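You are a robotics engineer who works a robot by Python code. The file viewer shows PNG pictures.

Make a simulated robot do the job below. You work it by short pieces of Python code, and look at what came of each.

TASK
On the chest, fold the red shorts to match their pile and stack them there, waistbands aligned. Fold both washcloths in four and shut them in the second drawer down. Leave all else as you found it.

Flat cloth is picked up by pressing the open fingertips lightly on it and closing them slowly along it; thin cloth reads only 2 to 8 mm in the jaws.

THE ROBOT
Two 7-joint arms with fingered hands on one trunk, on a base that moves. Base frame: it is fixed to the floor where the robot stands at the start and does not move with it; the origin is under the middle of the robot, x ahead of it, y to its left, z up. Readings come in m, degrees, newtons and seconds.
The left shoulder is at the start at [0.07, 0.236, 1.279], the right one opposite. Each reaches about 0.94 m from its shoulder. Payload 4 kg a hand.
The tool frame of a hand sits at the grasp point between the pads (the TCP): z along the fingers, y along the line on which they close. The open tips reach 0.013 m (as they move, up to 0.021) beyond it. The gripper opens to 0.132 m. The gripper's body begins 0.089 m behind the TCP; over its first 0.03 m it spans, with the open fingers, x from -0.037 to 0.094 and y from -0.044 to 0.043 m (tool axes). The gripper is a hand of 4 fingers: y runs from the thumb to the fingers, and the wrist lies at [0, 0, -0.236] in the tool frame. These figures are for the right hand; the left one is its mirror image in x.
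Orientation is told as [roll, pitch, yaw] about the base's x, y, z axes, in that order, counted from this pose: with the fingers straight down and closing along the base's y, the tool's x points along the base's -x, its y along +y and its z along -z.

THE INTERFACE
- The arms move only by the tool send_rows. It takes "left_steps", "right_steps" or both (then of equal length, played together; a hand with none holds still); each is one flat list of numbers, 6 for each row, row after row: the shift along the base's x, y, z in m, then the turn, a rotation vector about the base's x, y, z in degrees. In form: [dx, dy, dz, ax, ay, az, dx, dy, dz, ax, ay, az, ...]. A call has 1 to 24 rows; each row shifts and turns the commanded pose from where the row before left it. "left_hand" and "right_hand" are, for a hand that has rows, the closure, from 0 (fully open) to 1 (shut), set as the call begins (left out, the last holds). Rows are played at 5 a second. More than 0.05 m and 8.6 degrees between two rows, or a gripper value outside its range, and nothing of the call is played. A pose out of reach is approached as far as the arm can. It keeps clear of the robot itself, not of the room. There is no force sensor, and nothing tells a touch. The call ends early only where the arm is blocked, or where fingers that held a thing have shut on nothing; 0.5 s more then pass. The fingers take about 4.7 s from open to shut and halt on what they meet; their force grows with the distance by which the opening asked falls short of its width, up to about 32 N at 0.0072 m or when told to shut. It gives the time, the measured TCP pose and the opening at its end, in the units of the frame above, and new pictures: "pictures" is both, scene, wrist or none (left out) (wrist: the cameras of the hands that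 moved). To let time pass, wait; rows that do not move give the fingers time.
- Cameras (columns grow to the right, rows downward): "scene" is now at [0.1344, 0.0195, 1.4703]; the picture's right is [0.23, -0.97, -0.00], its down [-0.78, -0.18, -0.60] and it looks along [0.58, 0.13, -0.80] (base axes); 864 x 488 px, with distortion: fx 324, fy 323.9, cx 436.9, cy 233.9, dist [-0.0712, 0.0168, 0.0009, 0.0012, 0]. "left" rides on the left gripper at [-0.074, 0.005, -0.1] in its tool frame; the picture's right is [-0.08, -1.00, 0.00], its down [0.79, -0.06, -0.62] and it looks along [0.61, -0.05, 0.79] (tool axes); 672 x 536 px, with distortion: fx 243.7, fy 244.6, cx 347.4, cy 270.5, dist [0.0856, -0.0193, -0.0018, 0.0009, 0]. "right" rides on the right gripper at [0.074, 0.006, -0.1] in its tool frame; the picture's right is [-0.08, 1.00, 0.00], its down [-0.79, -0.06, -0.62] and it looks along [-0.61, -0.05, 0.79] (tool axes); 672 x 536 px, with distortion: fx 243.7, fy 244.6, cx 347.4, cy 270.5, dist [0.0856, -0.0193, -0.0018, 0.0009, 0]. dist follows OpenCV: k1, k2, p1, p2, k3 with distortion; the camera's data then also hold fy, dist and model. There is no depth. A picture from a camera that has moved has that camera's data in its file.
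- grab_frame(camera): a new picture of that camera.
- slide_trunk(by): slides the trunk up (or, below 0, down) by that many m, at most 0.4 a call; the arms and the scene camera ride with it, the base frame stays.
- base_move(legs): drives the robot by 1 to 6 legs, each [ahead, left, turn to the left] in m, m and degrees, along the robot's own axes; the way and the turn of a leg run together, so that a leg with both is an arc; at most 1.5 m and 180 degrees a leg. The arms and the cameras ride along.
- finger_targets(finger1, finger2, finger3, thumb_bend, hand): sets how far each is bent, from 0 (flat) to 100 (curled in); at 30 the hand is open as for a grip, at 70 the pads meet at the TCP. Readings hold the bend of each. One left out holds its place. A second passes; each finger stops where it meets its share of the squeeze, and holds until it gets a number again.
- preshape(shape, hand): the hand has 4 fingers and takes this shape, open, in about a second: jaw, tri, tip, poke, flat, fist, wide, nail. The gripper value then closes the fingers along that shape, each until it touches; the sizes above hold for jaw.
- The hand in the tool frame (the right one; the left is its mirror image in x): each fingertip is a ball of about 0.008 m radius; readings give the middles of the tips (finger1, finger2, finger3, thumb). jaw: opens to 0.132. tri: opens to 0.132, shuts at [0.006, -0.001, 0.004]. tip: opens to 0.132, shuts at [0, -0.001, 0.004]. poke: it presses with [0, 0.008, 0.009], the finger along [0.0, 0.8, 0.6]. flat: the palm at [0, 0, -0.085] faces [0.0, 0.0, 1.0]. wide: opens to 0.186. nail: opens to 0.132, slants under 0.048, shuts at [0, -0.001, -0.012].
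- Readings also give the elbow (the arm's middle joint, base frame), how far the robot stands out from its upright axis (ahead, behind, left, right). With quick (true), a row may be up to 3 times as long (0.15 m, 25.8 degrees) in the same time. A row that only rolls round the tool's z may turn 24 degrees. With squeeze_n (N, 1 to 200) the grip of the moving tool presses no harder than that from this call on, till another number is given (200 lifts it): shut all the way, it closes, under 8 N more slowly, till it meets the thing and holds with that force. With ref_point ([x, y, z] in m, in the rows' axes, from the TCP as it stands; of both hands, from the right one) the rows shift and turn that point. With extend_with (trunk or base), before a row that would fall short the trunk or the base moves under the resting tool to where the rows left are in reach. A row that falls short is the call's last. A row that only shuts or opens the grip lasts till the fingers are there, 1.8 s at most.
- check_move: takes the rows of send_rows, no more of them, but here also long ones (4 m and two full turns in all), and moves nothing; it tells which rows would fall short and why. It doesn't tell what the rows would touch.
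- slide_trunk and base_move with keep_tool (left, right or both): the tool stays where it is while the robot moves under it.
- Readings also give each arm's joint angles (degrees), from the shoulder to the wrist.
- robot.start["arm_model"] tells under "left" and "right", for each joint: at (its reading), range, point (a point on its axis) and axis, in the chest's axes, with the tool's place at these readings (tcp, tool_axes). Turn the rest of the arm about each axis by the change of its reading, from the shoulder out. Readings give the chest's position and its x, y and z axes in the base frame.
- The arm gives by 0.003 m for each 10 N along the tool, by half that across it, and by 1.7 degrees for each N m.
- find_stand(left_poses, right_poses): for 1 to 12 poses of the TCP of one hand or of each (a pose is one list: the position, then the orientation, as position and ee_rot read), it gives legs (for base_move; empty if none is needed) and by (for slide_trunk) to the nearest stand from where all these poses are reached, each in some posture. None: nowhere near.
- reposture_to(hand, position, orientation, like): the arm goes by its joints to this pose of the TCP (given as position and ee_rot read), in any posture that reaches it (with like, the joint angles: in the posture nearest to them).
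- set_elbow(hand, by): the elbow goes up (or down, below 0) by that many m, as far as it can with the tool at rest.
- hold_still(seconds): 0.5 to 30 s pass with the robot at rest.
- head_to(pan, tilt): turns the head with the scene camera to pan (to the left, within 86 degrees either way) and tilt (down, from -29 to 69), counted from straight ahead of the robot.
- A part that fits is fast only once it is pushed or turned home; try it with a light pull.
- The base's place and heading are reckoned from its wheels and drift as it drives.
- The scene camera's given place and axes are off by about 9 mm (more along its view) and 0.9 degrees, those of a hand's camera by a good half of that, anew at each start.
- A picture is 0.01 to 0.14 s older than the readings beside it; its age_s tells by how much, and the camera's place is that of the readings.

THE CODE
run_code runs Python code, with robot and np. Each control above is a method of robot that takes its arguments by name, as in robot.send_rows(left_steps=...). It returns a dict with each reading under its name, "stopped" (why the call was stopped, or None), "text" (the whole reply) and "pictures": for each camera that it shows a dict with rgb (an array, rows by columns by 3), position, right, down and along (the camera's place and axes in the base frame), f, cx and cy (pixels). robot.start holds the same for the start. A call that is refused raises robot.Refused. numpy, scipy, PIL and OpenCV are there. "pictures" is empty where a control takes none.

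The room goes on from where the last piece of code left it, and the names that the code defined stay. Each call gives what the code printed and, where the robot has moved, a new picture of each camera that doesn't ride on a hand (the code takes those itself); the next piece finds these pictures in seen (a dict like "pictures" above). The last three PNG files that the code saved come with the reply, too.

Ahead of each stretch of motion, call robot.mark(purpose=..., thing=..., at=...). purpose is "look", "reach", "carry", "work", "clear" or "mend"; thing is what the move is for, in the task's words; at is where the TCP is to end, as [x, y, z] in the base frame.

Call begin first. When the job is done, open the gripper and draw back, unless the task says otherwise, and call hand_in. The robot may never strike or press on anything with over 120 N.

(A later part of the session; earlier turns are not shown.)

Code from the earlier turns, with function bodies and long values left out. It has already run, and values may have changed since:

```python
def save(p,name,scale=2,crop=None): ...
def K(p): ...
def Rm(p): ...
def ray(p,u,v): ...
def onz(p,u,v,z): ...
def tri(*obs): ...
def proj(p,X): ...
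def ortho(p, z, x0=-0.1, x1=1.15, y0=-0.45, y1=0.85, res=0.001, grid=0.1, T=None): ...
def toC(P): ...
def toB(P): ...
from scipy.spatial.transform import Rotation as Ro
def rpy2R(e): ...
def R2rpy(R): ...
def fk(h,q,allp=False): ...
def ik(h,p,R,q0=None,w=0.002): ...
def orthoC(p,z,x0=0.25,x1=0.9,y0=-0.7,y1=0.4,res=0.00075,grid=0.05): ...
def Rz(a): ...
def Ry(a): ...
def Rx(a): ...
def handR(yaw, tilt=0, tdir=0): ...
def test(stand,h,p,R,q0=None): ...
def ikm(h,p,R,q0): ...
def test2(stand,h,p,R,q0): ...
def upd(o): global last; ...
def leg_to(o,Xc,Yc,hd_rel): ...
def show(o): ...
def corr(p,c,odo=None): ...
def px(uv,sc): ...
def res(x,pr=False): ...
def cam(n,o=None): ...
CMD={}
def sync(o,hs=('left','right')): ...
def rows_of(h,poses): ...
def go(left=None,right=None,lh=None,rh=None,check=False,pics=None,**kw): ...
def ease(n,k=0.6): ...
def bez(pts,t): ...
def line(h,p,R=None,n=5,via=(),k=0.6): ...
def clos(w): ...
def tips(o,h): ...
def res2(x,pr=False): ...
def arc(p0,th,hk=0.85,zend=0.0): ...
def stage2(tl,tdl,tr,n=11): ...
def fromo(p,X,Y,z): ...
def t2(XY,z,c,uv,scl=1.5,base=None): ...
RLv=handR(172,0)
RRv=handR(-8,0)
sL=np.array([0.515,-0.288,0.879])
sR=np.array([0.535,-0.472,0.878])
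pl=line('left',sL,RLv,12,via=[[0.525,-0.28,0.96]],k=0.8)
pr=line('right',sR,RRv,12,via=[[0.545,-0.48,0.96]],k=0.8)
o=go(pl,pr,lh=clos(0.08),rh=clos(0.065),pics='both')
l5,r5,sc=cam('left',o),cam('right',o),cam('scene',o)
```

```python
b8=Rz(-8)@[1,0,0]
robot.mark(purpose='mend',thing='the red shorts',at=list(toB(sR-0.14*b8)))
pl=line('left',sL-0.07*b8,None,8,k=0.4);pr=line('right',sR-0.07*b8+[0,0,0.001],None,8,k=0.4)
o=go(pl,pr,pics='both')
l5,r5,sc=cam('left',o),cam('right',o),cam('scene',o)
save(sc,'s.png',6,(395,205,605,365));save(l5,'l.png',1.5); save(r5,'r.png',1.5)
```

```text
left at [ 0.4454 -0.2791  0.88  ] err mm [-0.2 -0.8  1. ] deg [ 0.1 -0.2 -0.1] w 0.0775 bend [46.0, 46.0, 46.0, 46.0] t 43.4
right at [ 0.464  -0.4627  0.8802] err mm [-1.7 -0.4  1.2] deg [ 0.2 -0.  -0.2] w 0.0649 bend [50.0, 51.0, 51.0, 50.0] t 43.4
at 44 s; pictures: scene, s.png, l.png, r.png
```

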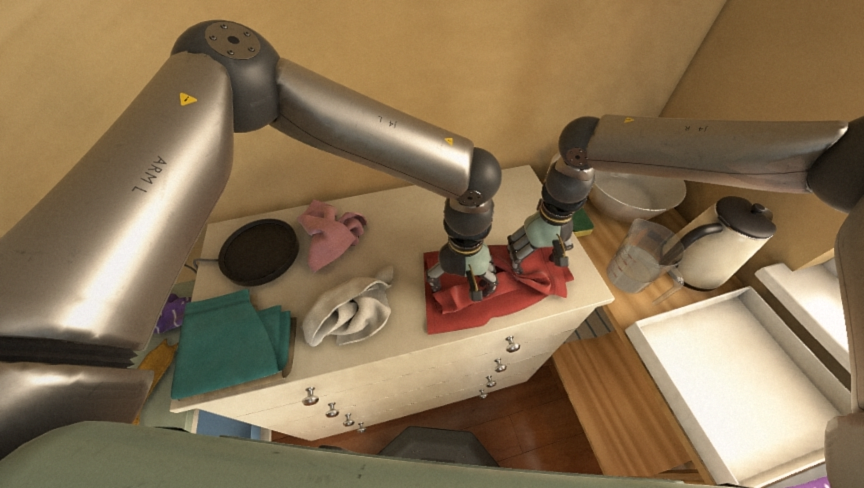

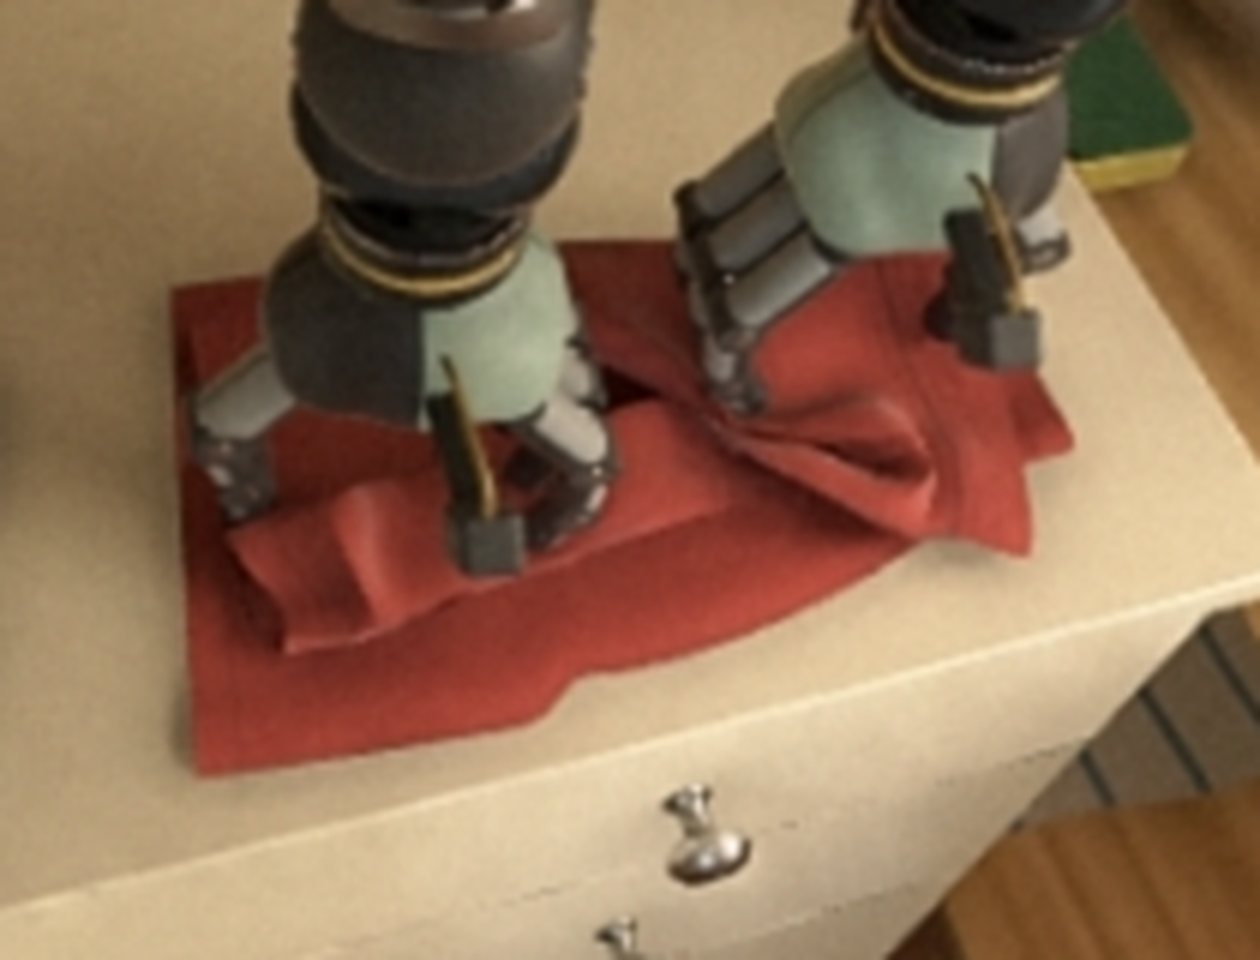

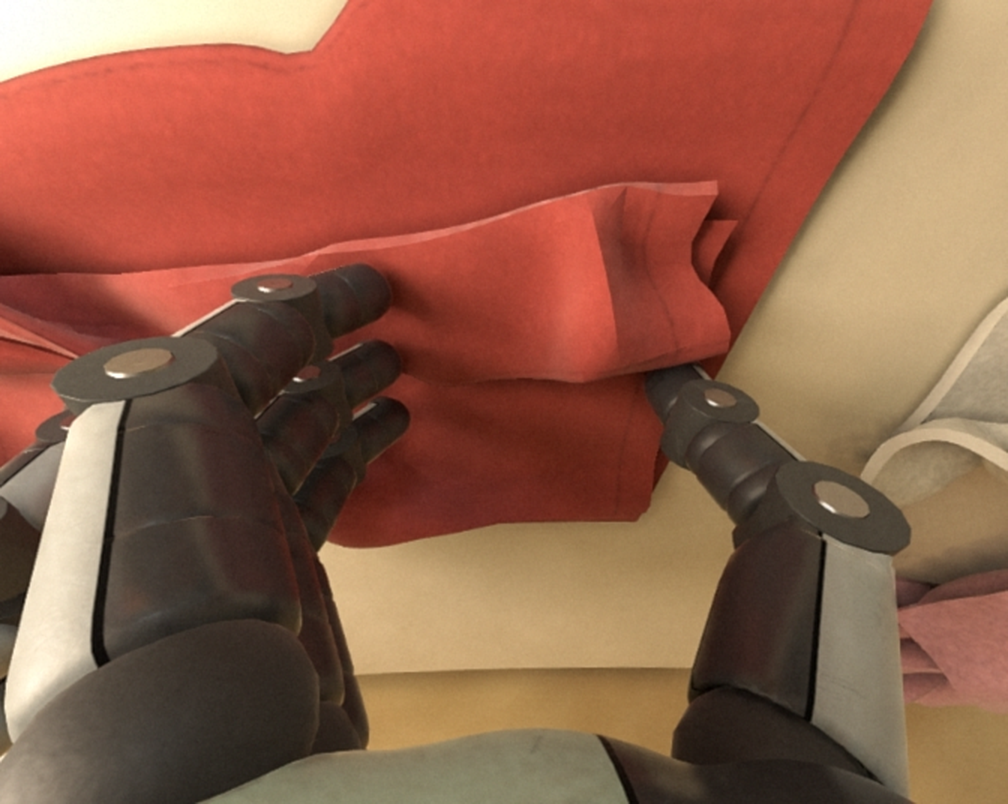

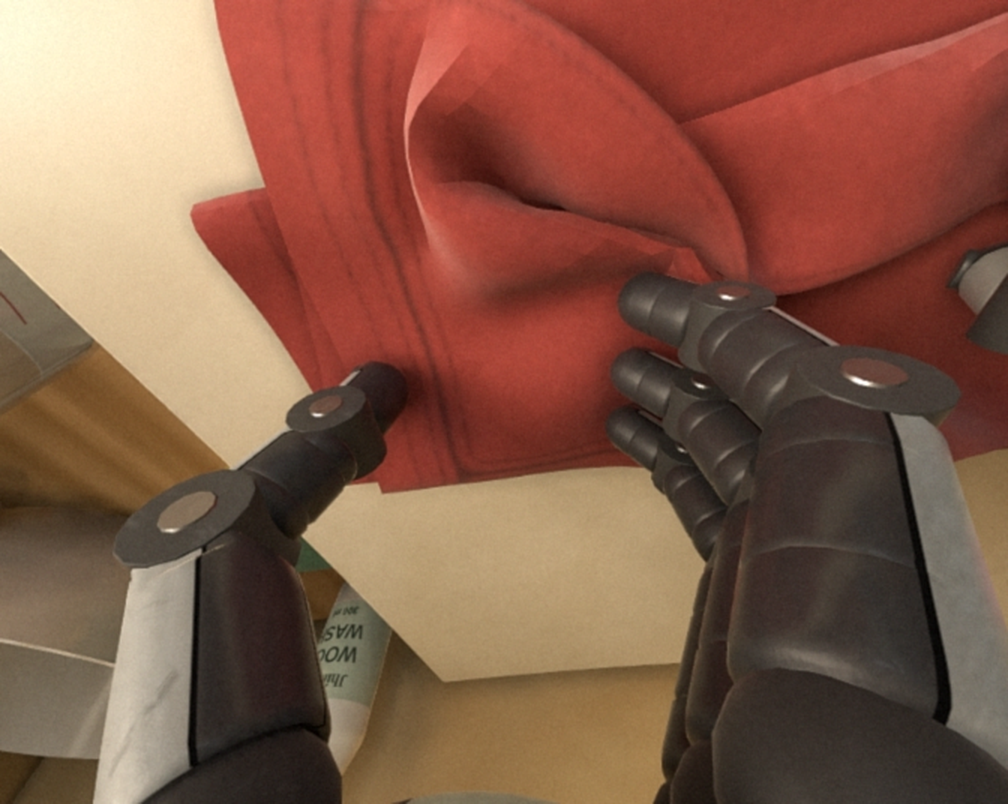

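```python
orthoC(sc,0.865,x0=0.3,x1=0.7,y0=-0.65,y1=-0.15,res=0.0005).save('a.png')
orthoC(l5,0.87,x0=0.3,x1=0.7,y0=-0.65,y1=-0.15,res=0.0005).save('b.png')
orthoC(r5,0.868,x0=0.3,x1=0.7,y0=-0.65,y1=-0.15,res=0.0005).save('c.png')
print(tips(last,'left'),tips(last,'right'))
```

```text
[[ 0.4163 -0.3229  0.8743]
 [ 0.4394 -0.3254  0.8751]
 [ 0.4621 -0.3285  0.8746]
 [ 0.4519 -0.2298  0.8764]] [[ 0.4471 -0.4199  0.8752]
 [ 0.4697 -0.4229  0.8751]
 [ 0.4916 -0.4265  0.8748]
 [ 0.4586 -0.5048  0.8762]]
at 44 s; pictures: a.png, b.png, c.png
```

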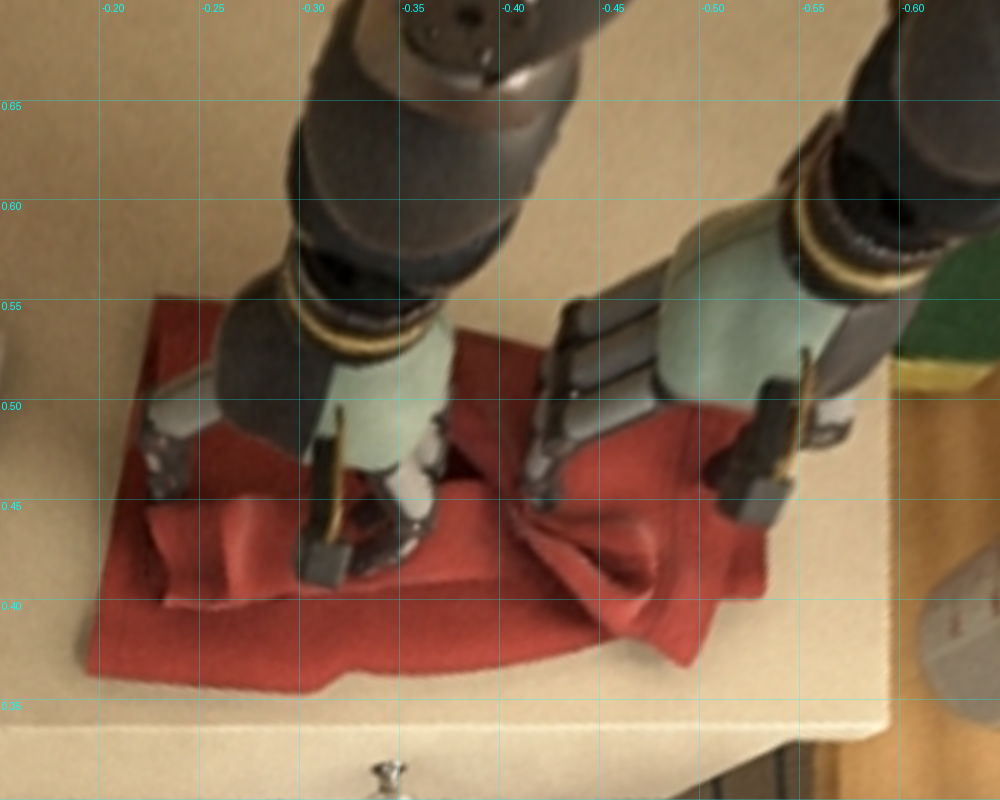

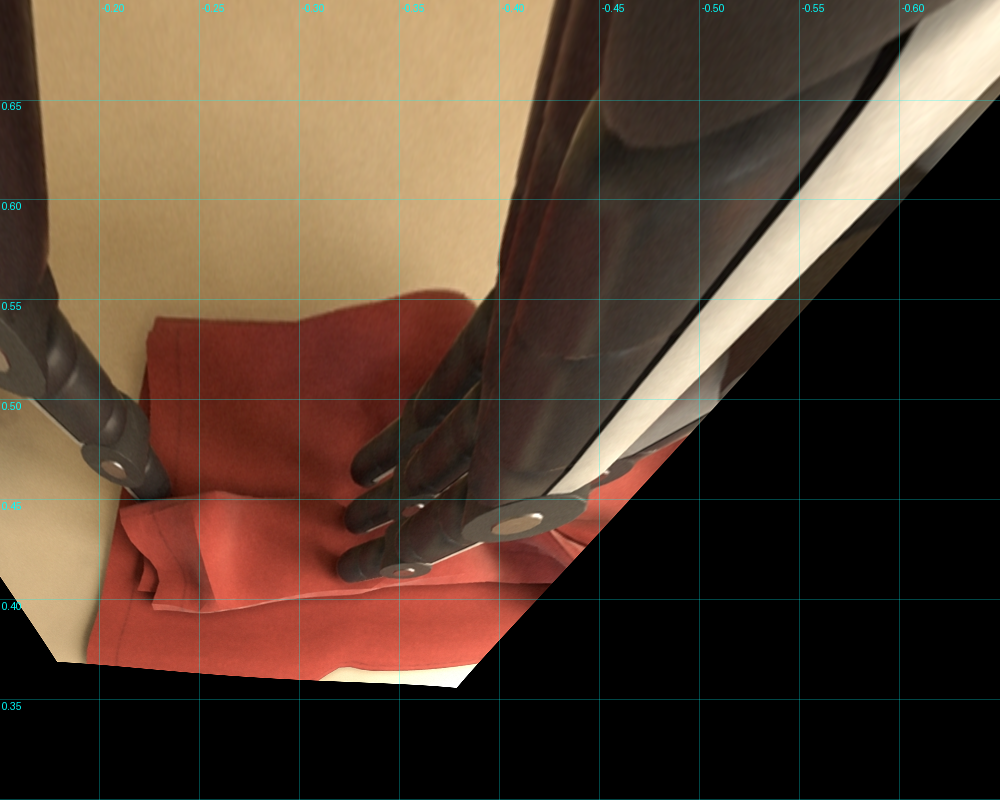

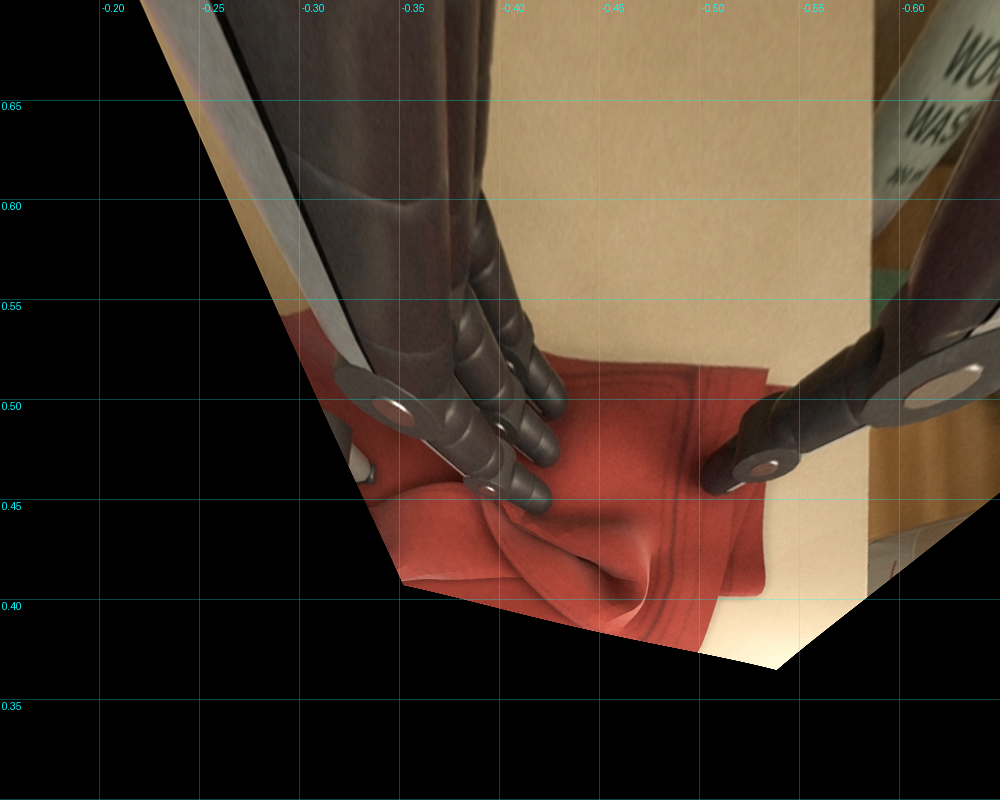

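```python
def by_tip(tip_tool,P,R): return (np.array(P)-R@np.array(tip_tool),R)
th=np.array(last['left_fingertips'][3]);P0=CMD['left'][0]+CMD['left'][1]@th;print(P0)
n=12;pl=[]
for i,t in enumerate(ease(n,0.5)):
    u=min(1,(i+1)/4)
    R=Rx(-15*u)@RLv
    P=P0+np.array([-0.09*t,-0.012*min(1,t*3)+0.012*t,0.002*np.sin(np.pi*t)-0.002*t])
    pl.append(by_tip(th,P,R))
print(pl[-1][0]+np.array(last['left_fingertips'])@pl[-1][1].T)
go(pl,check=True)
robot.mark(purpose='mend',thing='the red shorts',at=list(toB(pl[-1][0])))
```

```text
[ 0.452  -0.229   0.8753]
[[ 0.3266 -0.3194  0.8957]
 [ 0.3497 -0.3216  0.897 ]
 [ 0.3724 -0.3247  0.8972]
 [ 0.362  -0.229   0.8733]]
left_steps 12 rows, max step [0.01 3.75]
every row is in reach
left fingertips at the last pose, as now bent (base frame): [[0.456, -0.011, 0.897], [0.475, 0.002, 0.898], [0.494, 0.015, 0.899], [0.421, 0.079, 0.874]]
at 44 s; pictures: scene
```

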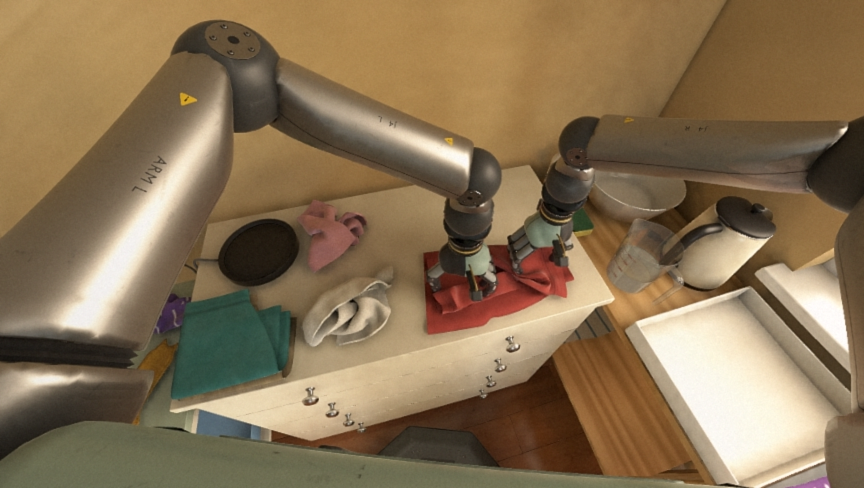

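```python
o=go(pl[:9],pics='wrist');print(tips(o,'left')[3])
l5,r5,sc=cam('left',o),cam('right',o),cam('scene',o)
save(sc,'s.png',6,(395,205,605,365));save(l5,'l.png',1.5); save(r5,'r.png',1.5)
```

```text
left at [ 0.3727 -0.2781  0.8921] err mm [-0.8 -0.1  0.9] deg [0.3 0.  0. ] w 0.0775 bend [46.0, 46.0, 46.0, 46.0] t 45.7
[ 0.379  -0.2313  0.876 ]
at 46 s; pictures: scene, s.png, l.png, r.png
```

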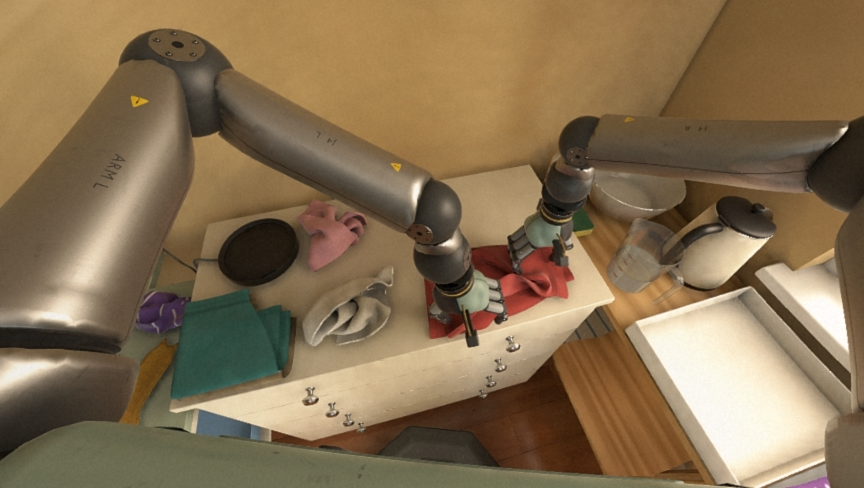

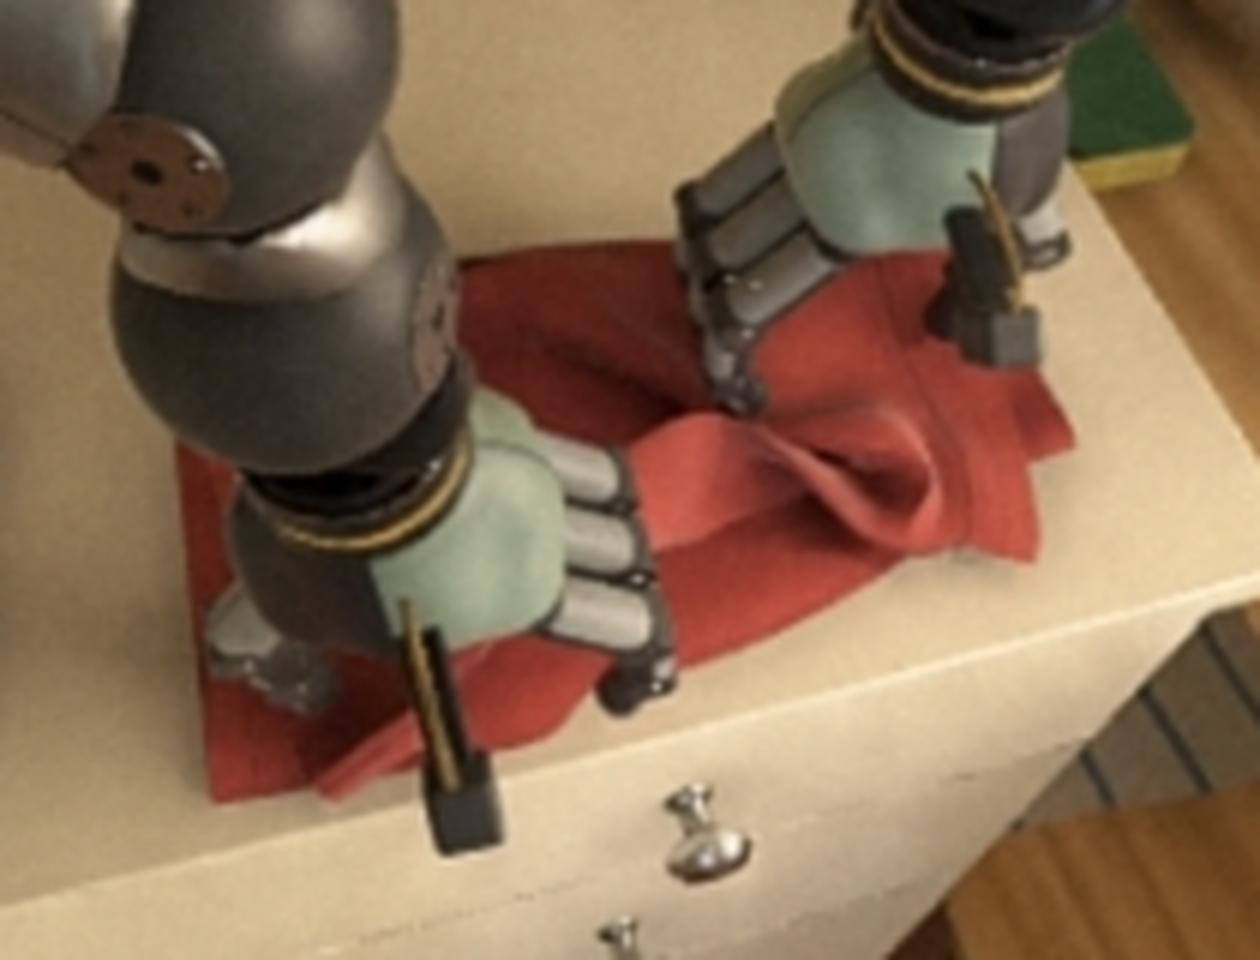

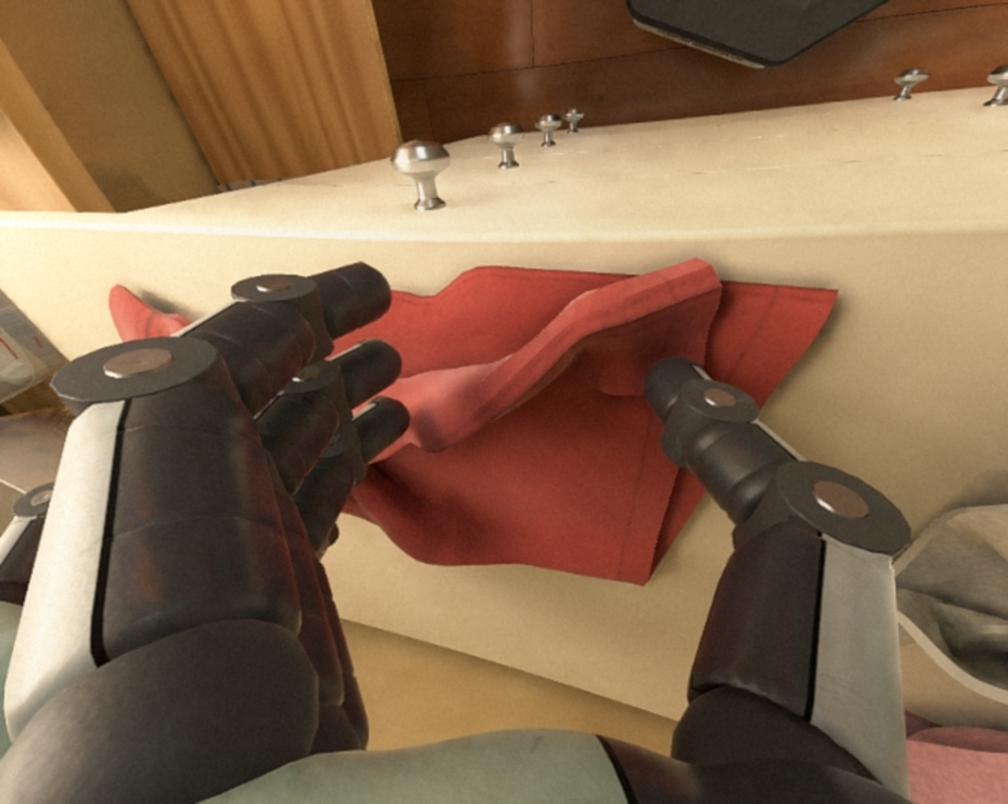

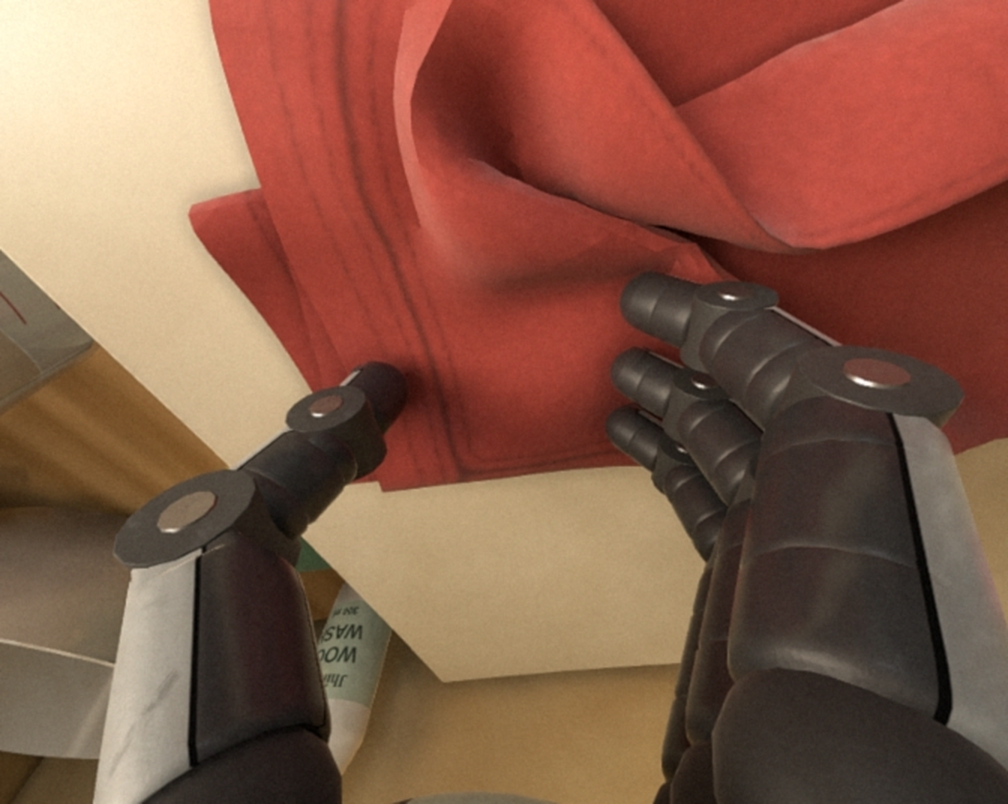

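```python
def crop2px(uv,scale,org): return (np.array(uv,float)+.5)/scale-.5+org
def T(*obs):
    P,e=tri(*[(c,*uv) for c,uv in obs]);return toC(P).round(4),e
f=lambda uv:crop2px(uv,6,(395,205))
print('corner',T((sc,f((328,796))),(l5,px((703,262),1.5))))
print('bottom hem',T((sc,f((213,801))),(l5,px((838,291),1.5))))
print('hip apex',T((sc,f((715,413))),(r5,px((795,247),1.5))))
print('bottom waist',T((sc,f((1074,443))),(r5,px((191,208),1.5))))
print('top waist',toC(onz(sc,*f((1034,561)),0.866)))
print('inner corner',toC(onz(l5,*px((648,584),1.5),0.87)))
show(last)
```

```text
corner (array([ 0.3397, -0.23  ,  0.8803]), [0.001, 0.001])
bottom hem (array([ 0.3498, -0.195 ,  0.8729]), [0.0009, 0.0009])
hip apex (array([ 0.4338, -0.3959,  0.8947]), [0.0007, 0.0007])
bottom waist (array([ 0.4029, -0.5319,  0.8644]), [0.0001, 0.0001])
top waist [ 0.363  -0.4937  0.866 ]
inner corner [ 0.5229 -0.2182  0.87  ]
left C [ 0.3727 -0.2781  0.8921] rpyC [ 14.6   2.  172.3] w 0.0775 bend [46.0, 46.0, 46.0, 46.0] q [101.1, 12.3, -118.0, 119.0, -49.9, -10.5, 113.6]
right C [ 0.4638 -0.4626  0.8802] rpyC [ 0.2  0.  -8.2] w 0.0651 bend [50.0, 50.0, 51.0, 50.0] q [97.2, 31.1, -116.2, 94.5, -66.9, 4.3, 51.5]
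t 45.7 base C [ 0.0126 -0.1043] -19.7 chest z 1.2774
at 46 s; pictures: none, as the robot has not moved
```

```python
P0=CMD['left'][0]+CMD['left'][1]@th;Ra=CMD['left'][1];Rb_=handR(105,0)
w=Ro.from_matrix(Rb_@Ra.T).as_rotvec();n=12;pl=[]
P1=np.array([0.376,-0.246,0.881])
for i,t in enumerate(ease(n,0.3)):
    R=Rx(-15*(1-t**2))@handR(172-67*t,0)
    tt=np.array([0,-0.0495+0.0175*min(1,(i+1)/7),0.004])
    P=bez([P0,(P0+P1)/2+[0.008,0,0.014],P1],t)
    pl.append(by_tip(tt,P,R))
pr=line('right',CMD['right'][0]+0.038*b8+[0,-0.006,0],None,n,k=1)
go(pl,pr,check=True)
robot.mark(purpose='mend',thing='the red shorts',at=list(toB(pl[-1][0])))
o=go(pl,pr,lh=clos(0.045),pics='both');print(tips(o,'left'))
l5,r5,sc=cam('left',o),cam('right',o),cam('scene',o)
save(sc,'s.png',6,(395,205,605,365));save(l5,'l.png',1.5); save(r5,'r.png',1.5)
```

```text
left_steps 12 rows, max step [0.004 6.703]
right_steps 12 rows, max step [0.005 0.   ]
every row is in reach
left fingertips at the last pose, as now bent (base frame): [[0.381, 0.021, 0.881], [0.401, 0.009, 0.881], [0.42, -0.004, 0.881], [0.452, 0.091, 0.882]]
right fingertips at the last pose, as now bent (base frame): [[0.648, 0.016, 0.874], [0.667, 0.029, 0.875], [0.686, 0.042, 0.875], [0.714, -0.039, 0.876]]
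left at [ 0.3446 -0.2549  0.8859] err mm [-0.5 -0.6  0.9] deg [-0.1 -0.1 -0.1] w 0.0445 bend [56.0, 56.0, 56.0, 56.0] t 49.0
right at [ 0.5021 -0.4739  0.8796] err mm [-1.2 -0.3  0.6] deg [ 0.2  0.1 -0.2] w 0.0647 bend [51.0, 50.0, 51.0, 50.0] t 49.0
[[ 0.3099 -0.2405  0.8814]
 [ 0.315  -0.2628  0.8799]
 [ 0.3217 -0.2851  0.881 ]
 [ 0.3756 -0.247   0.8835]]
at 49 s; pictures: scene, s.png, l.png, r.png
```

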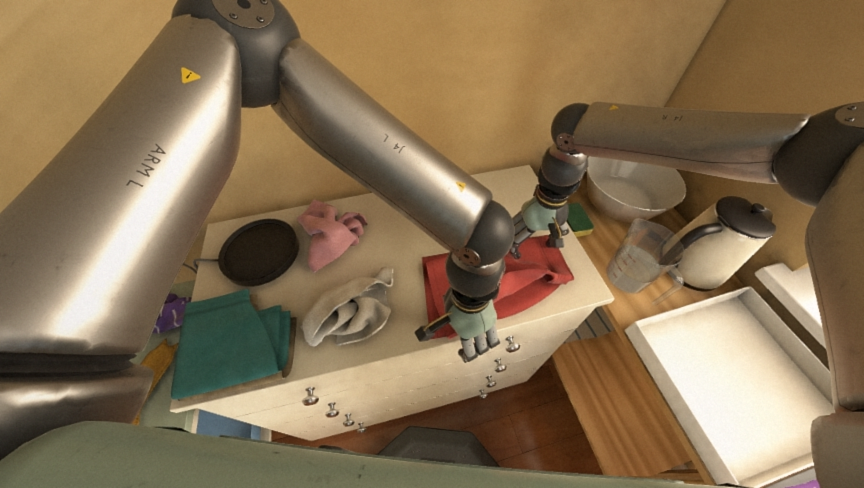

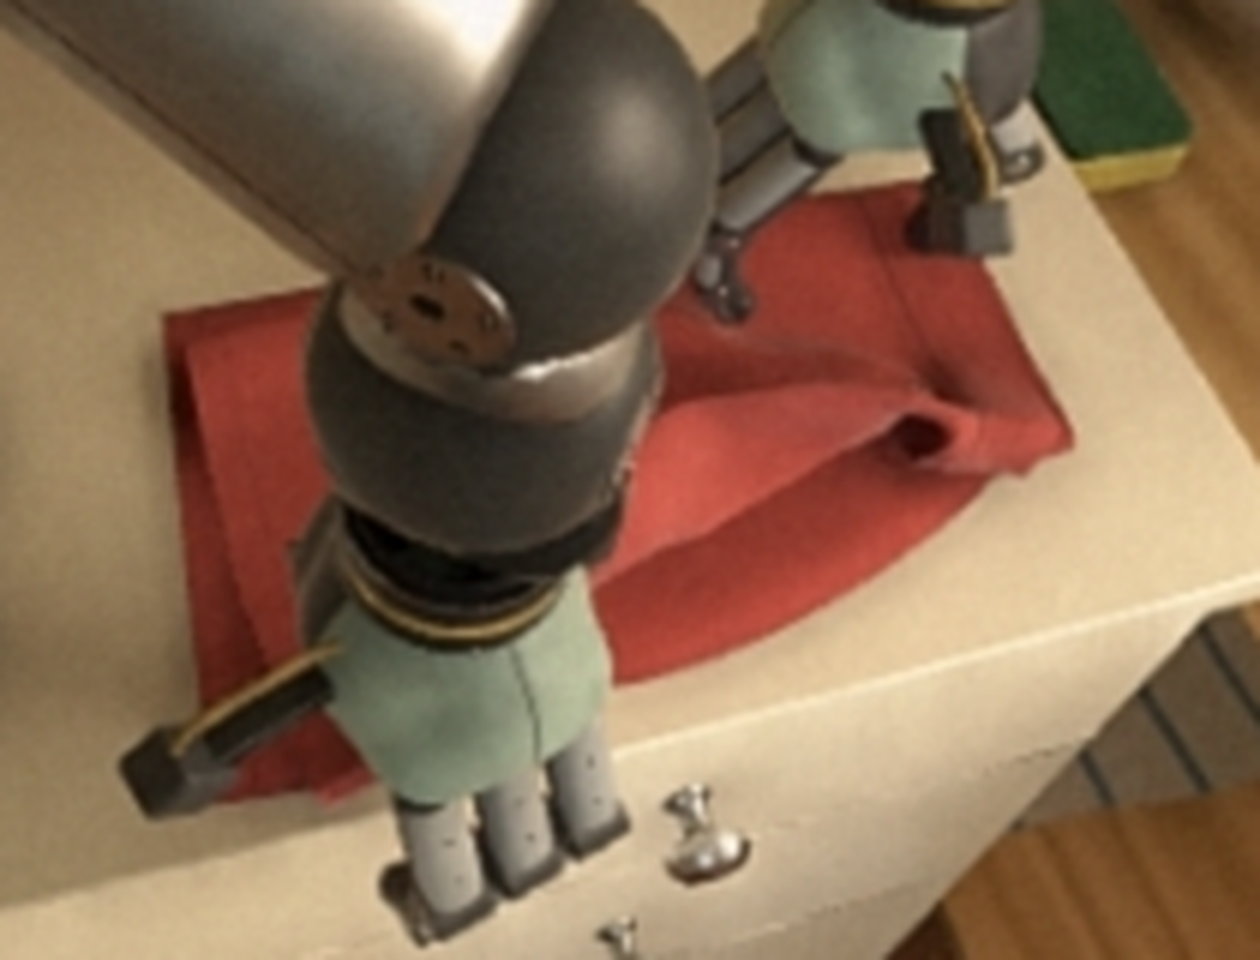

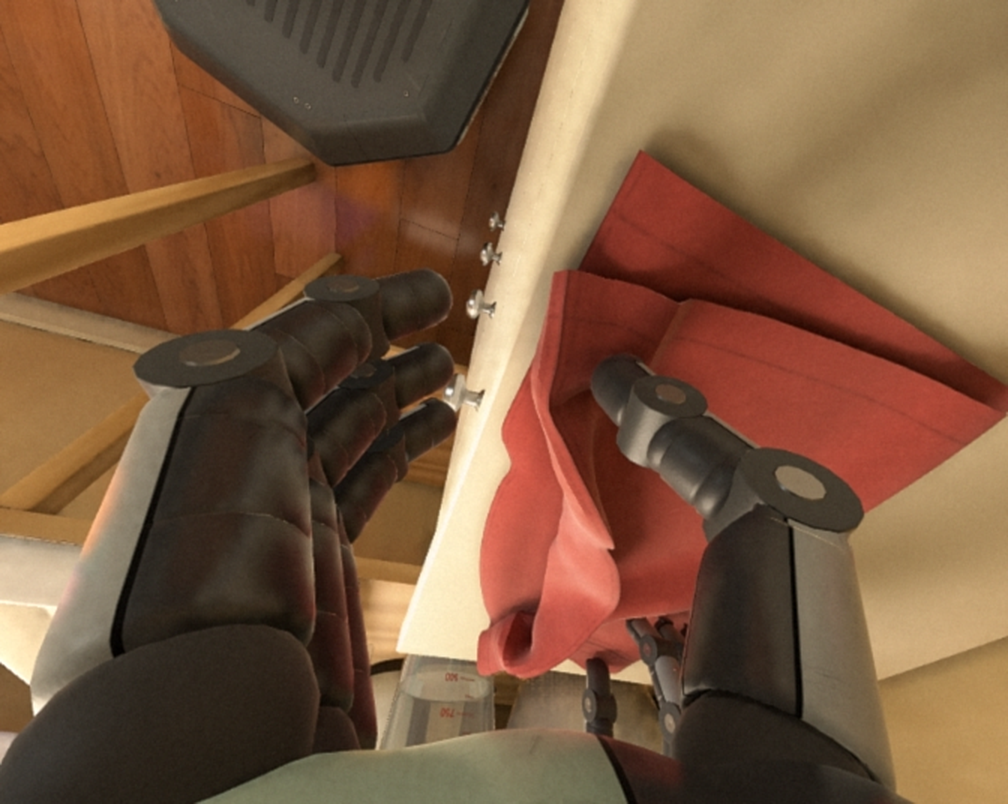

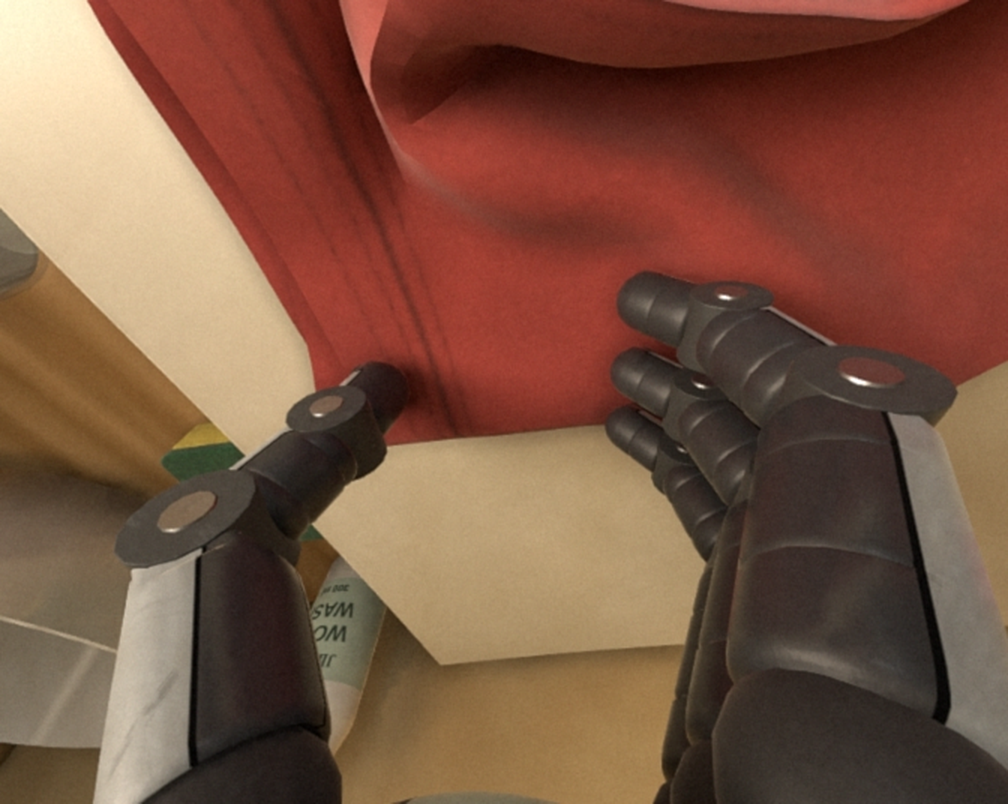

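```python
d15=Rz(15)@[1,0,0]
pl=line('left',CMD['left'][0]+0.014*d15+[0,0,-0.003],None,7,k=0)
pl+=[pl[-1]]*2
o=go(pl,lh=1,pics='wrist');print(tips(o,'left'))
l5=cam('left',o);save(l5,'l.png',1.5)
```

```text
left at [ 0.3584 -0.2518  0.8831] err mm [-0.2 -1.1  1.1] deg [0. 0. 0.] w 0.0 bend [74.0, 70.0, 73.0, 70.0] t 51.3
[[ 0.3543 -0.2286  0.879 ]
 [ 0.3533 -0.2528  0.8755]
 [ 0.3656 -0.2733  0.879 ]
 [ 0.3704 -0.2486  0.8787]]
at 51 s; pictures: scene, l.png
```

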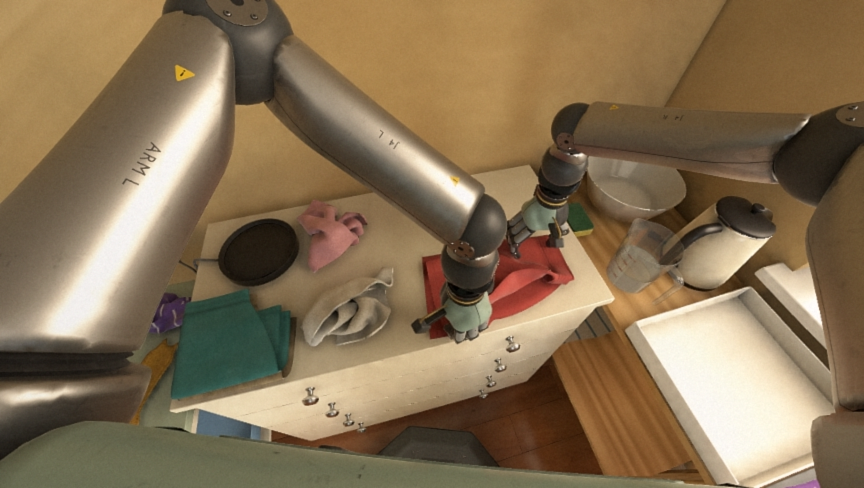

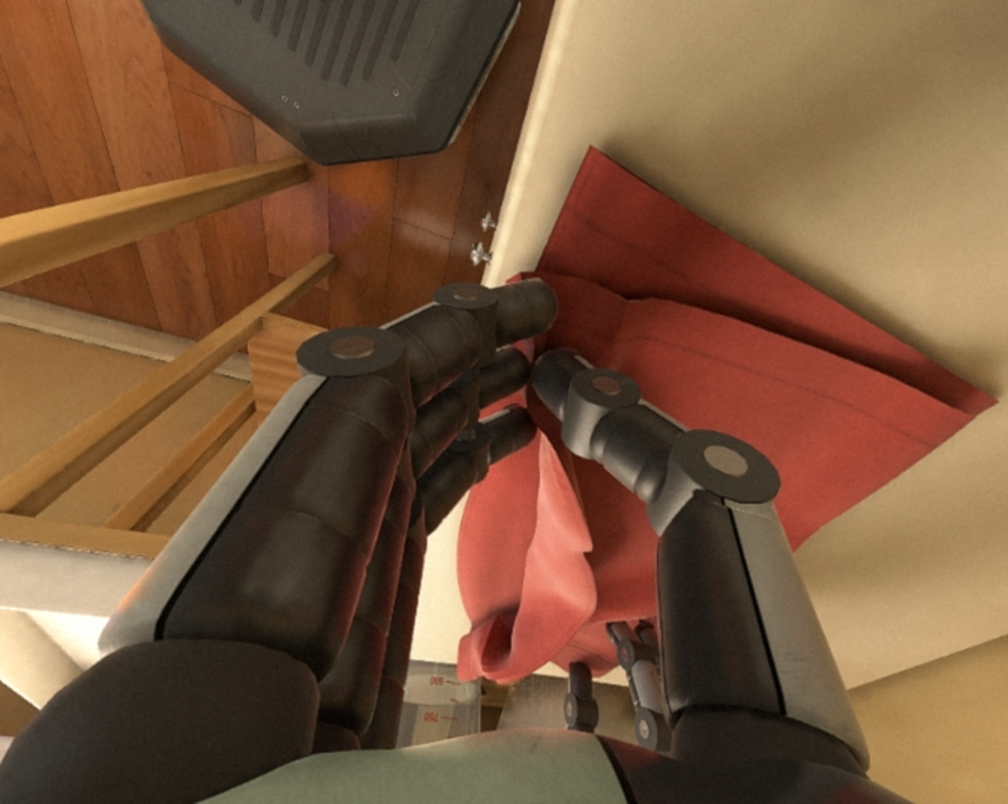

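```python
tL=CMD['left'][0]+[-0.008,0.036,0.022]
pl=line('left',tL,handR(92,15,0),9,via=[CMD['left'][0]+[-0.004,0.008,0.035]],k=0.8)
p0=CMD['right'][0];pr=[(p0+[0,0,-0.009*min(1,(i+1)/2)],CMD['right'][1]) for i in range(9)]
robot.mark(purpose='mend',thing='the red shorts',at=list(toB(tL)))
o=go(pl,pr,pics='both')
l5,r5,sc=cam('left',o),cam('right',o),cam('scene',o)
save(sc,'s.png',6,(395,205,605,365));save(l5,'l.png',1.5); save(r5,'r.png',1.5)
```

```text
left at [ 0.3503 -0.2155  0.905 ] err mm [-0.3 -0.9  1. ] deg [-0.2  0.1 -0. ] w 0.0141 bend [74.0, 74.0, 75.0, 59.0] t 53.9
right at [ 0.5014 -0.4735  0.8711] err mm [-1.9  0.1  1.1] deg [ 0.2  0.1 -0.2] w 0.0647 bend [51.0, 50.0, 51.0, 50.0] t 53.9
at 54 s; pictures: scene, s.png, l.png, r.png
```

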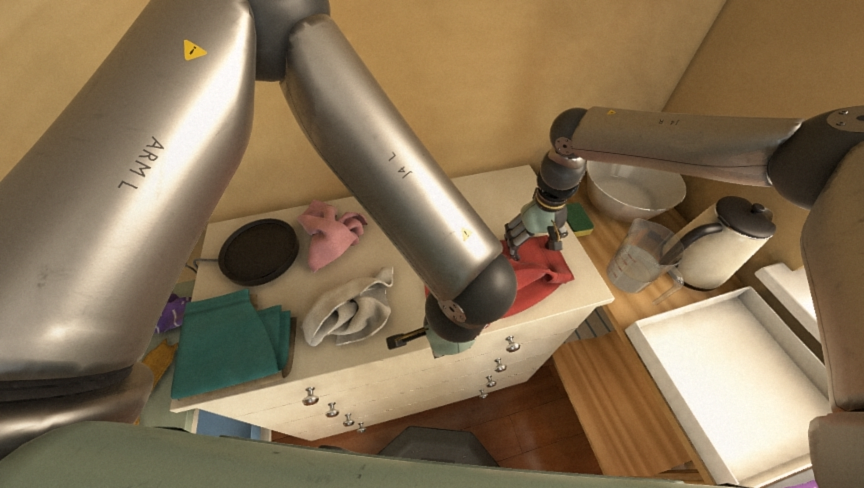

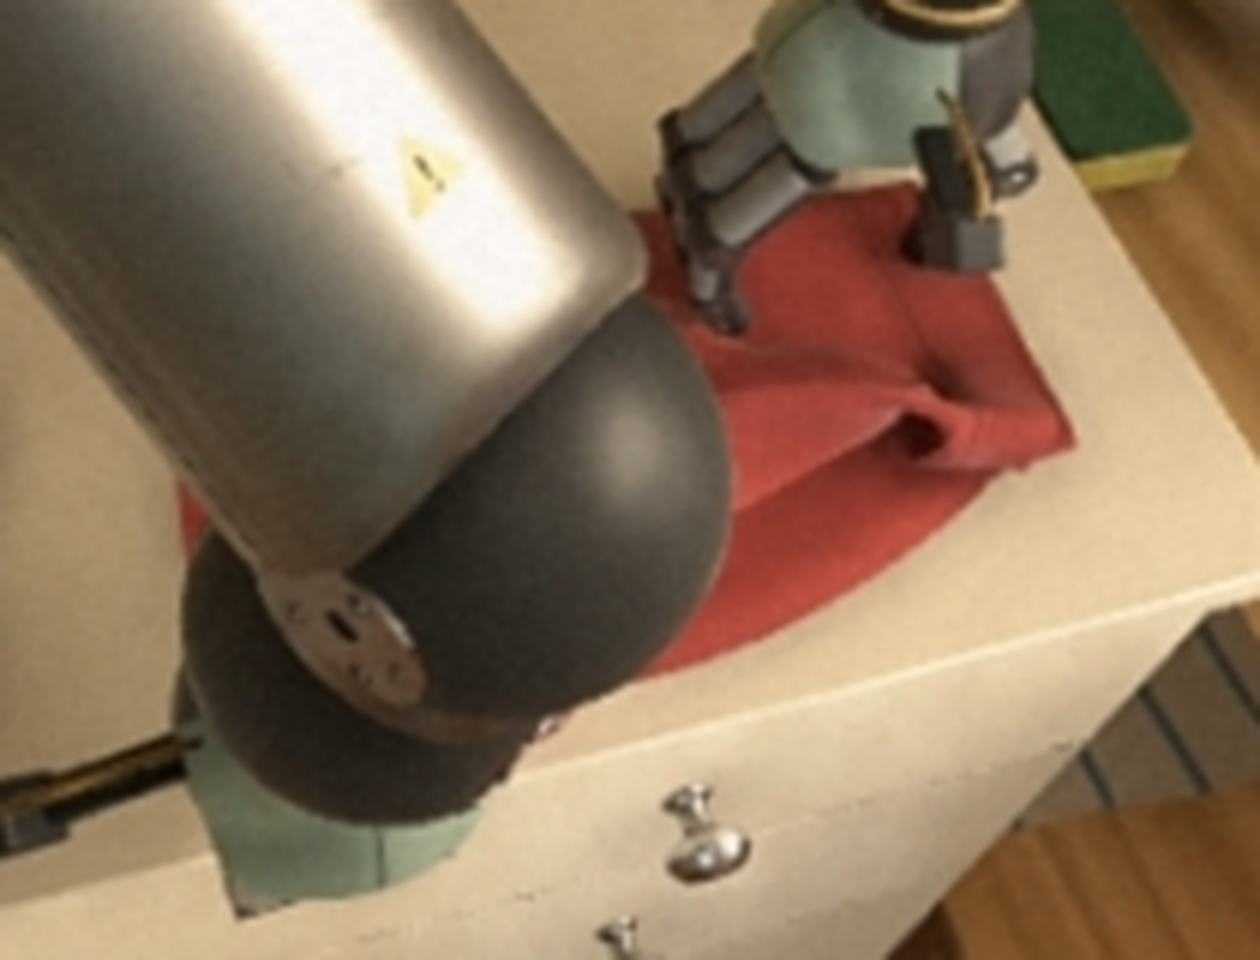

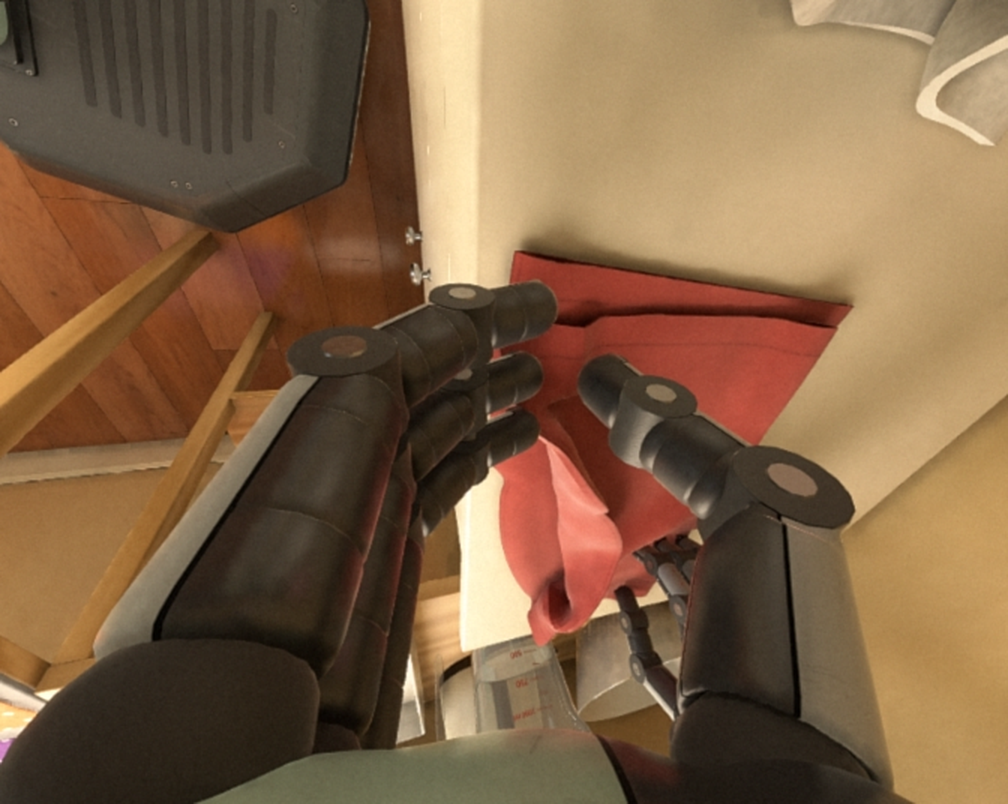

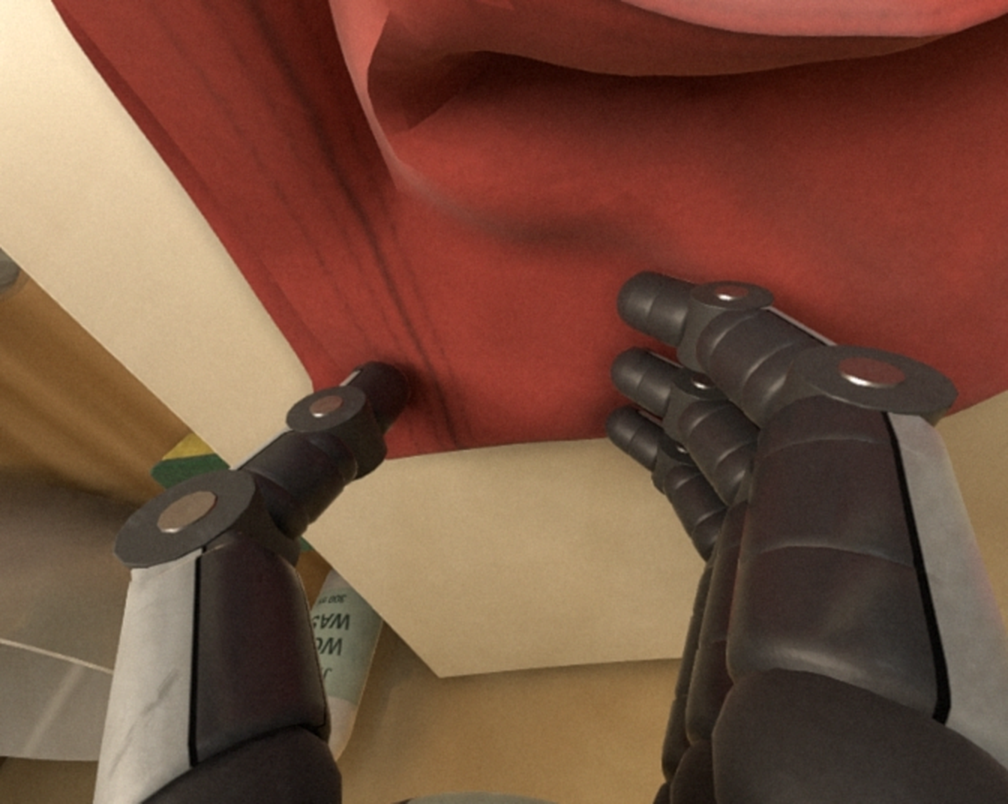

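```python
tL=np.array([0.487,-0.33,0.885])
pl=line('left',tL,handR(92,0,0),12,via=[[0.40,-0.25,0.96],[0.50,-0.31,0.96]],k=0.5)
go(pl,check=True)
robot.mark(purpose='mend',thing='the red shorts',at=list(toB(tL)))
o=go(pl,lh=clos(0.025),pics='wrist');print(tips(o,'left'))
l5,r5,sc=cam('left',o),cam('right',o),cam('scene',o)
save(sc,'s.png',6,(395,205,605,365));save(l5,'l.png',1.5); save(r5,'r.png',1.5)
```

```text
left_steps 12 rows, max step [0.024 1.596]
every row is in reach
left fingertips at the last pose, as now bent (base frame): [[0.562, 0.103, 0.881], [0.579, 0.087, 0.881], [0.595, 0.071, 0.881], [0.594, 0.103, 0.883]]
left at [ 0.487  -0.3319  0.8857] err mm [-0.  -1.9  0.7] deg [ 0.1 -0.2 -0.1] w 0.0256 bend [63.0, 63.0, 63.0, 62.0] t 57.7
[[ 0.4664 -0.3091  0.881 ]
 [ 0.4668 -0.332   0.881 ]
 [ 0.4684 -0.3561  0.8812]
 [ 0.5095 -0.3306  0.883 ]]
at 58 s; pictures: scene, s.png, l.png, r.png
```

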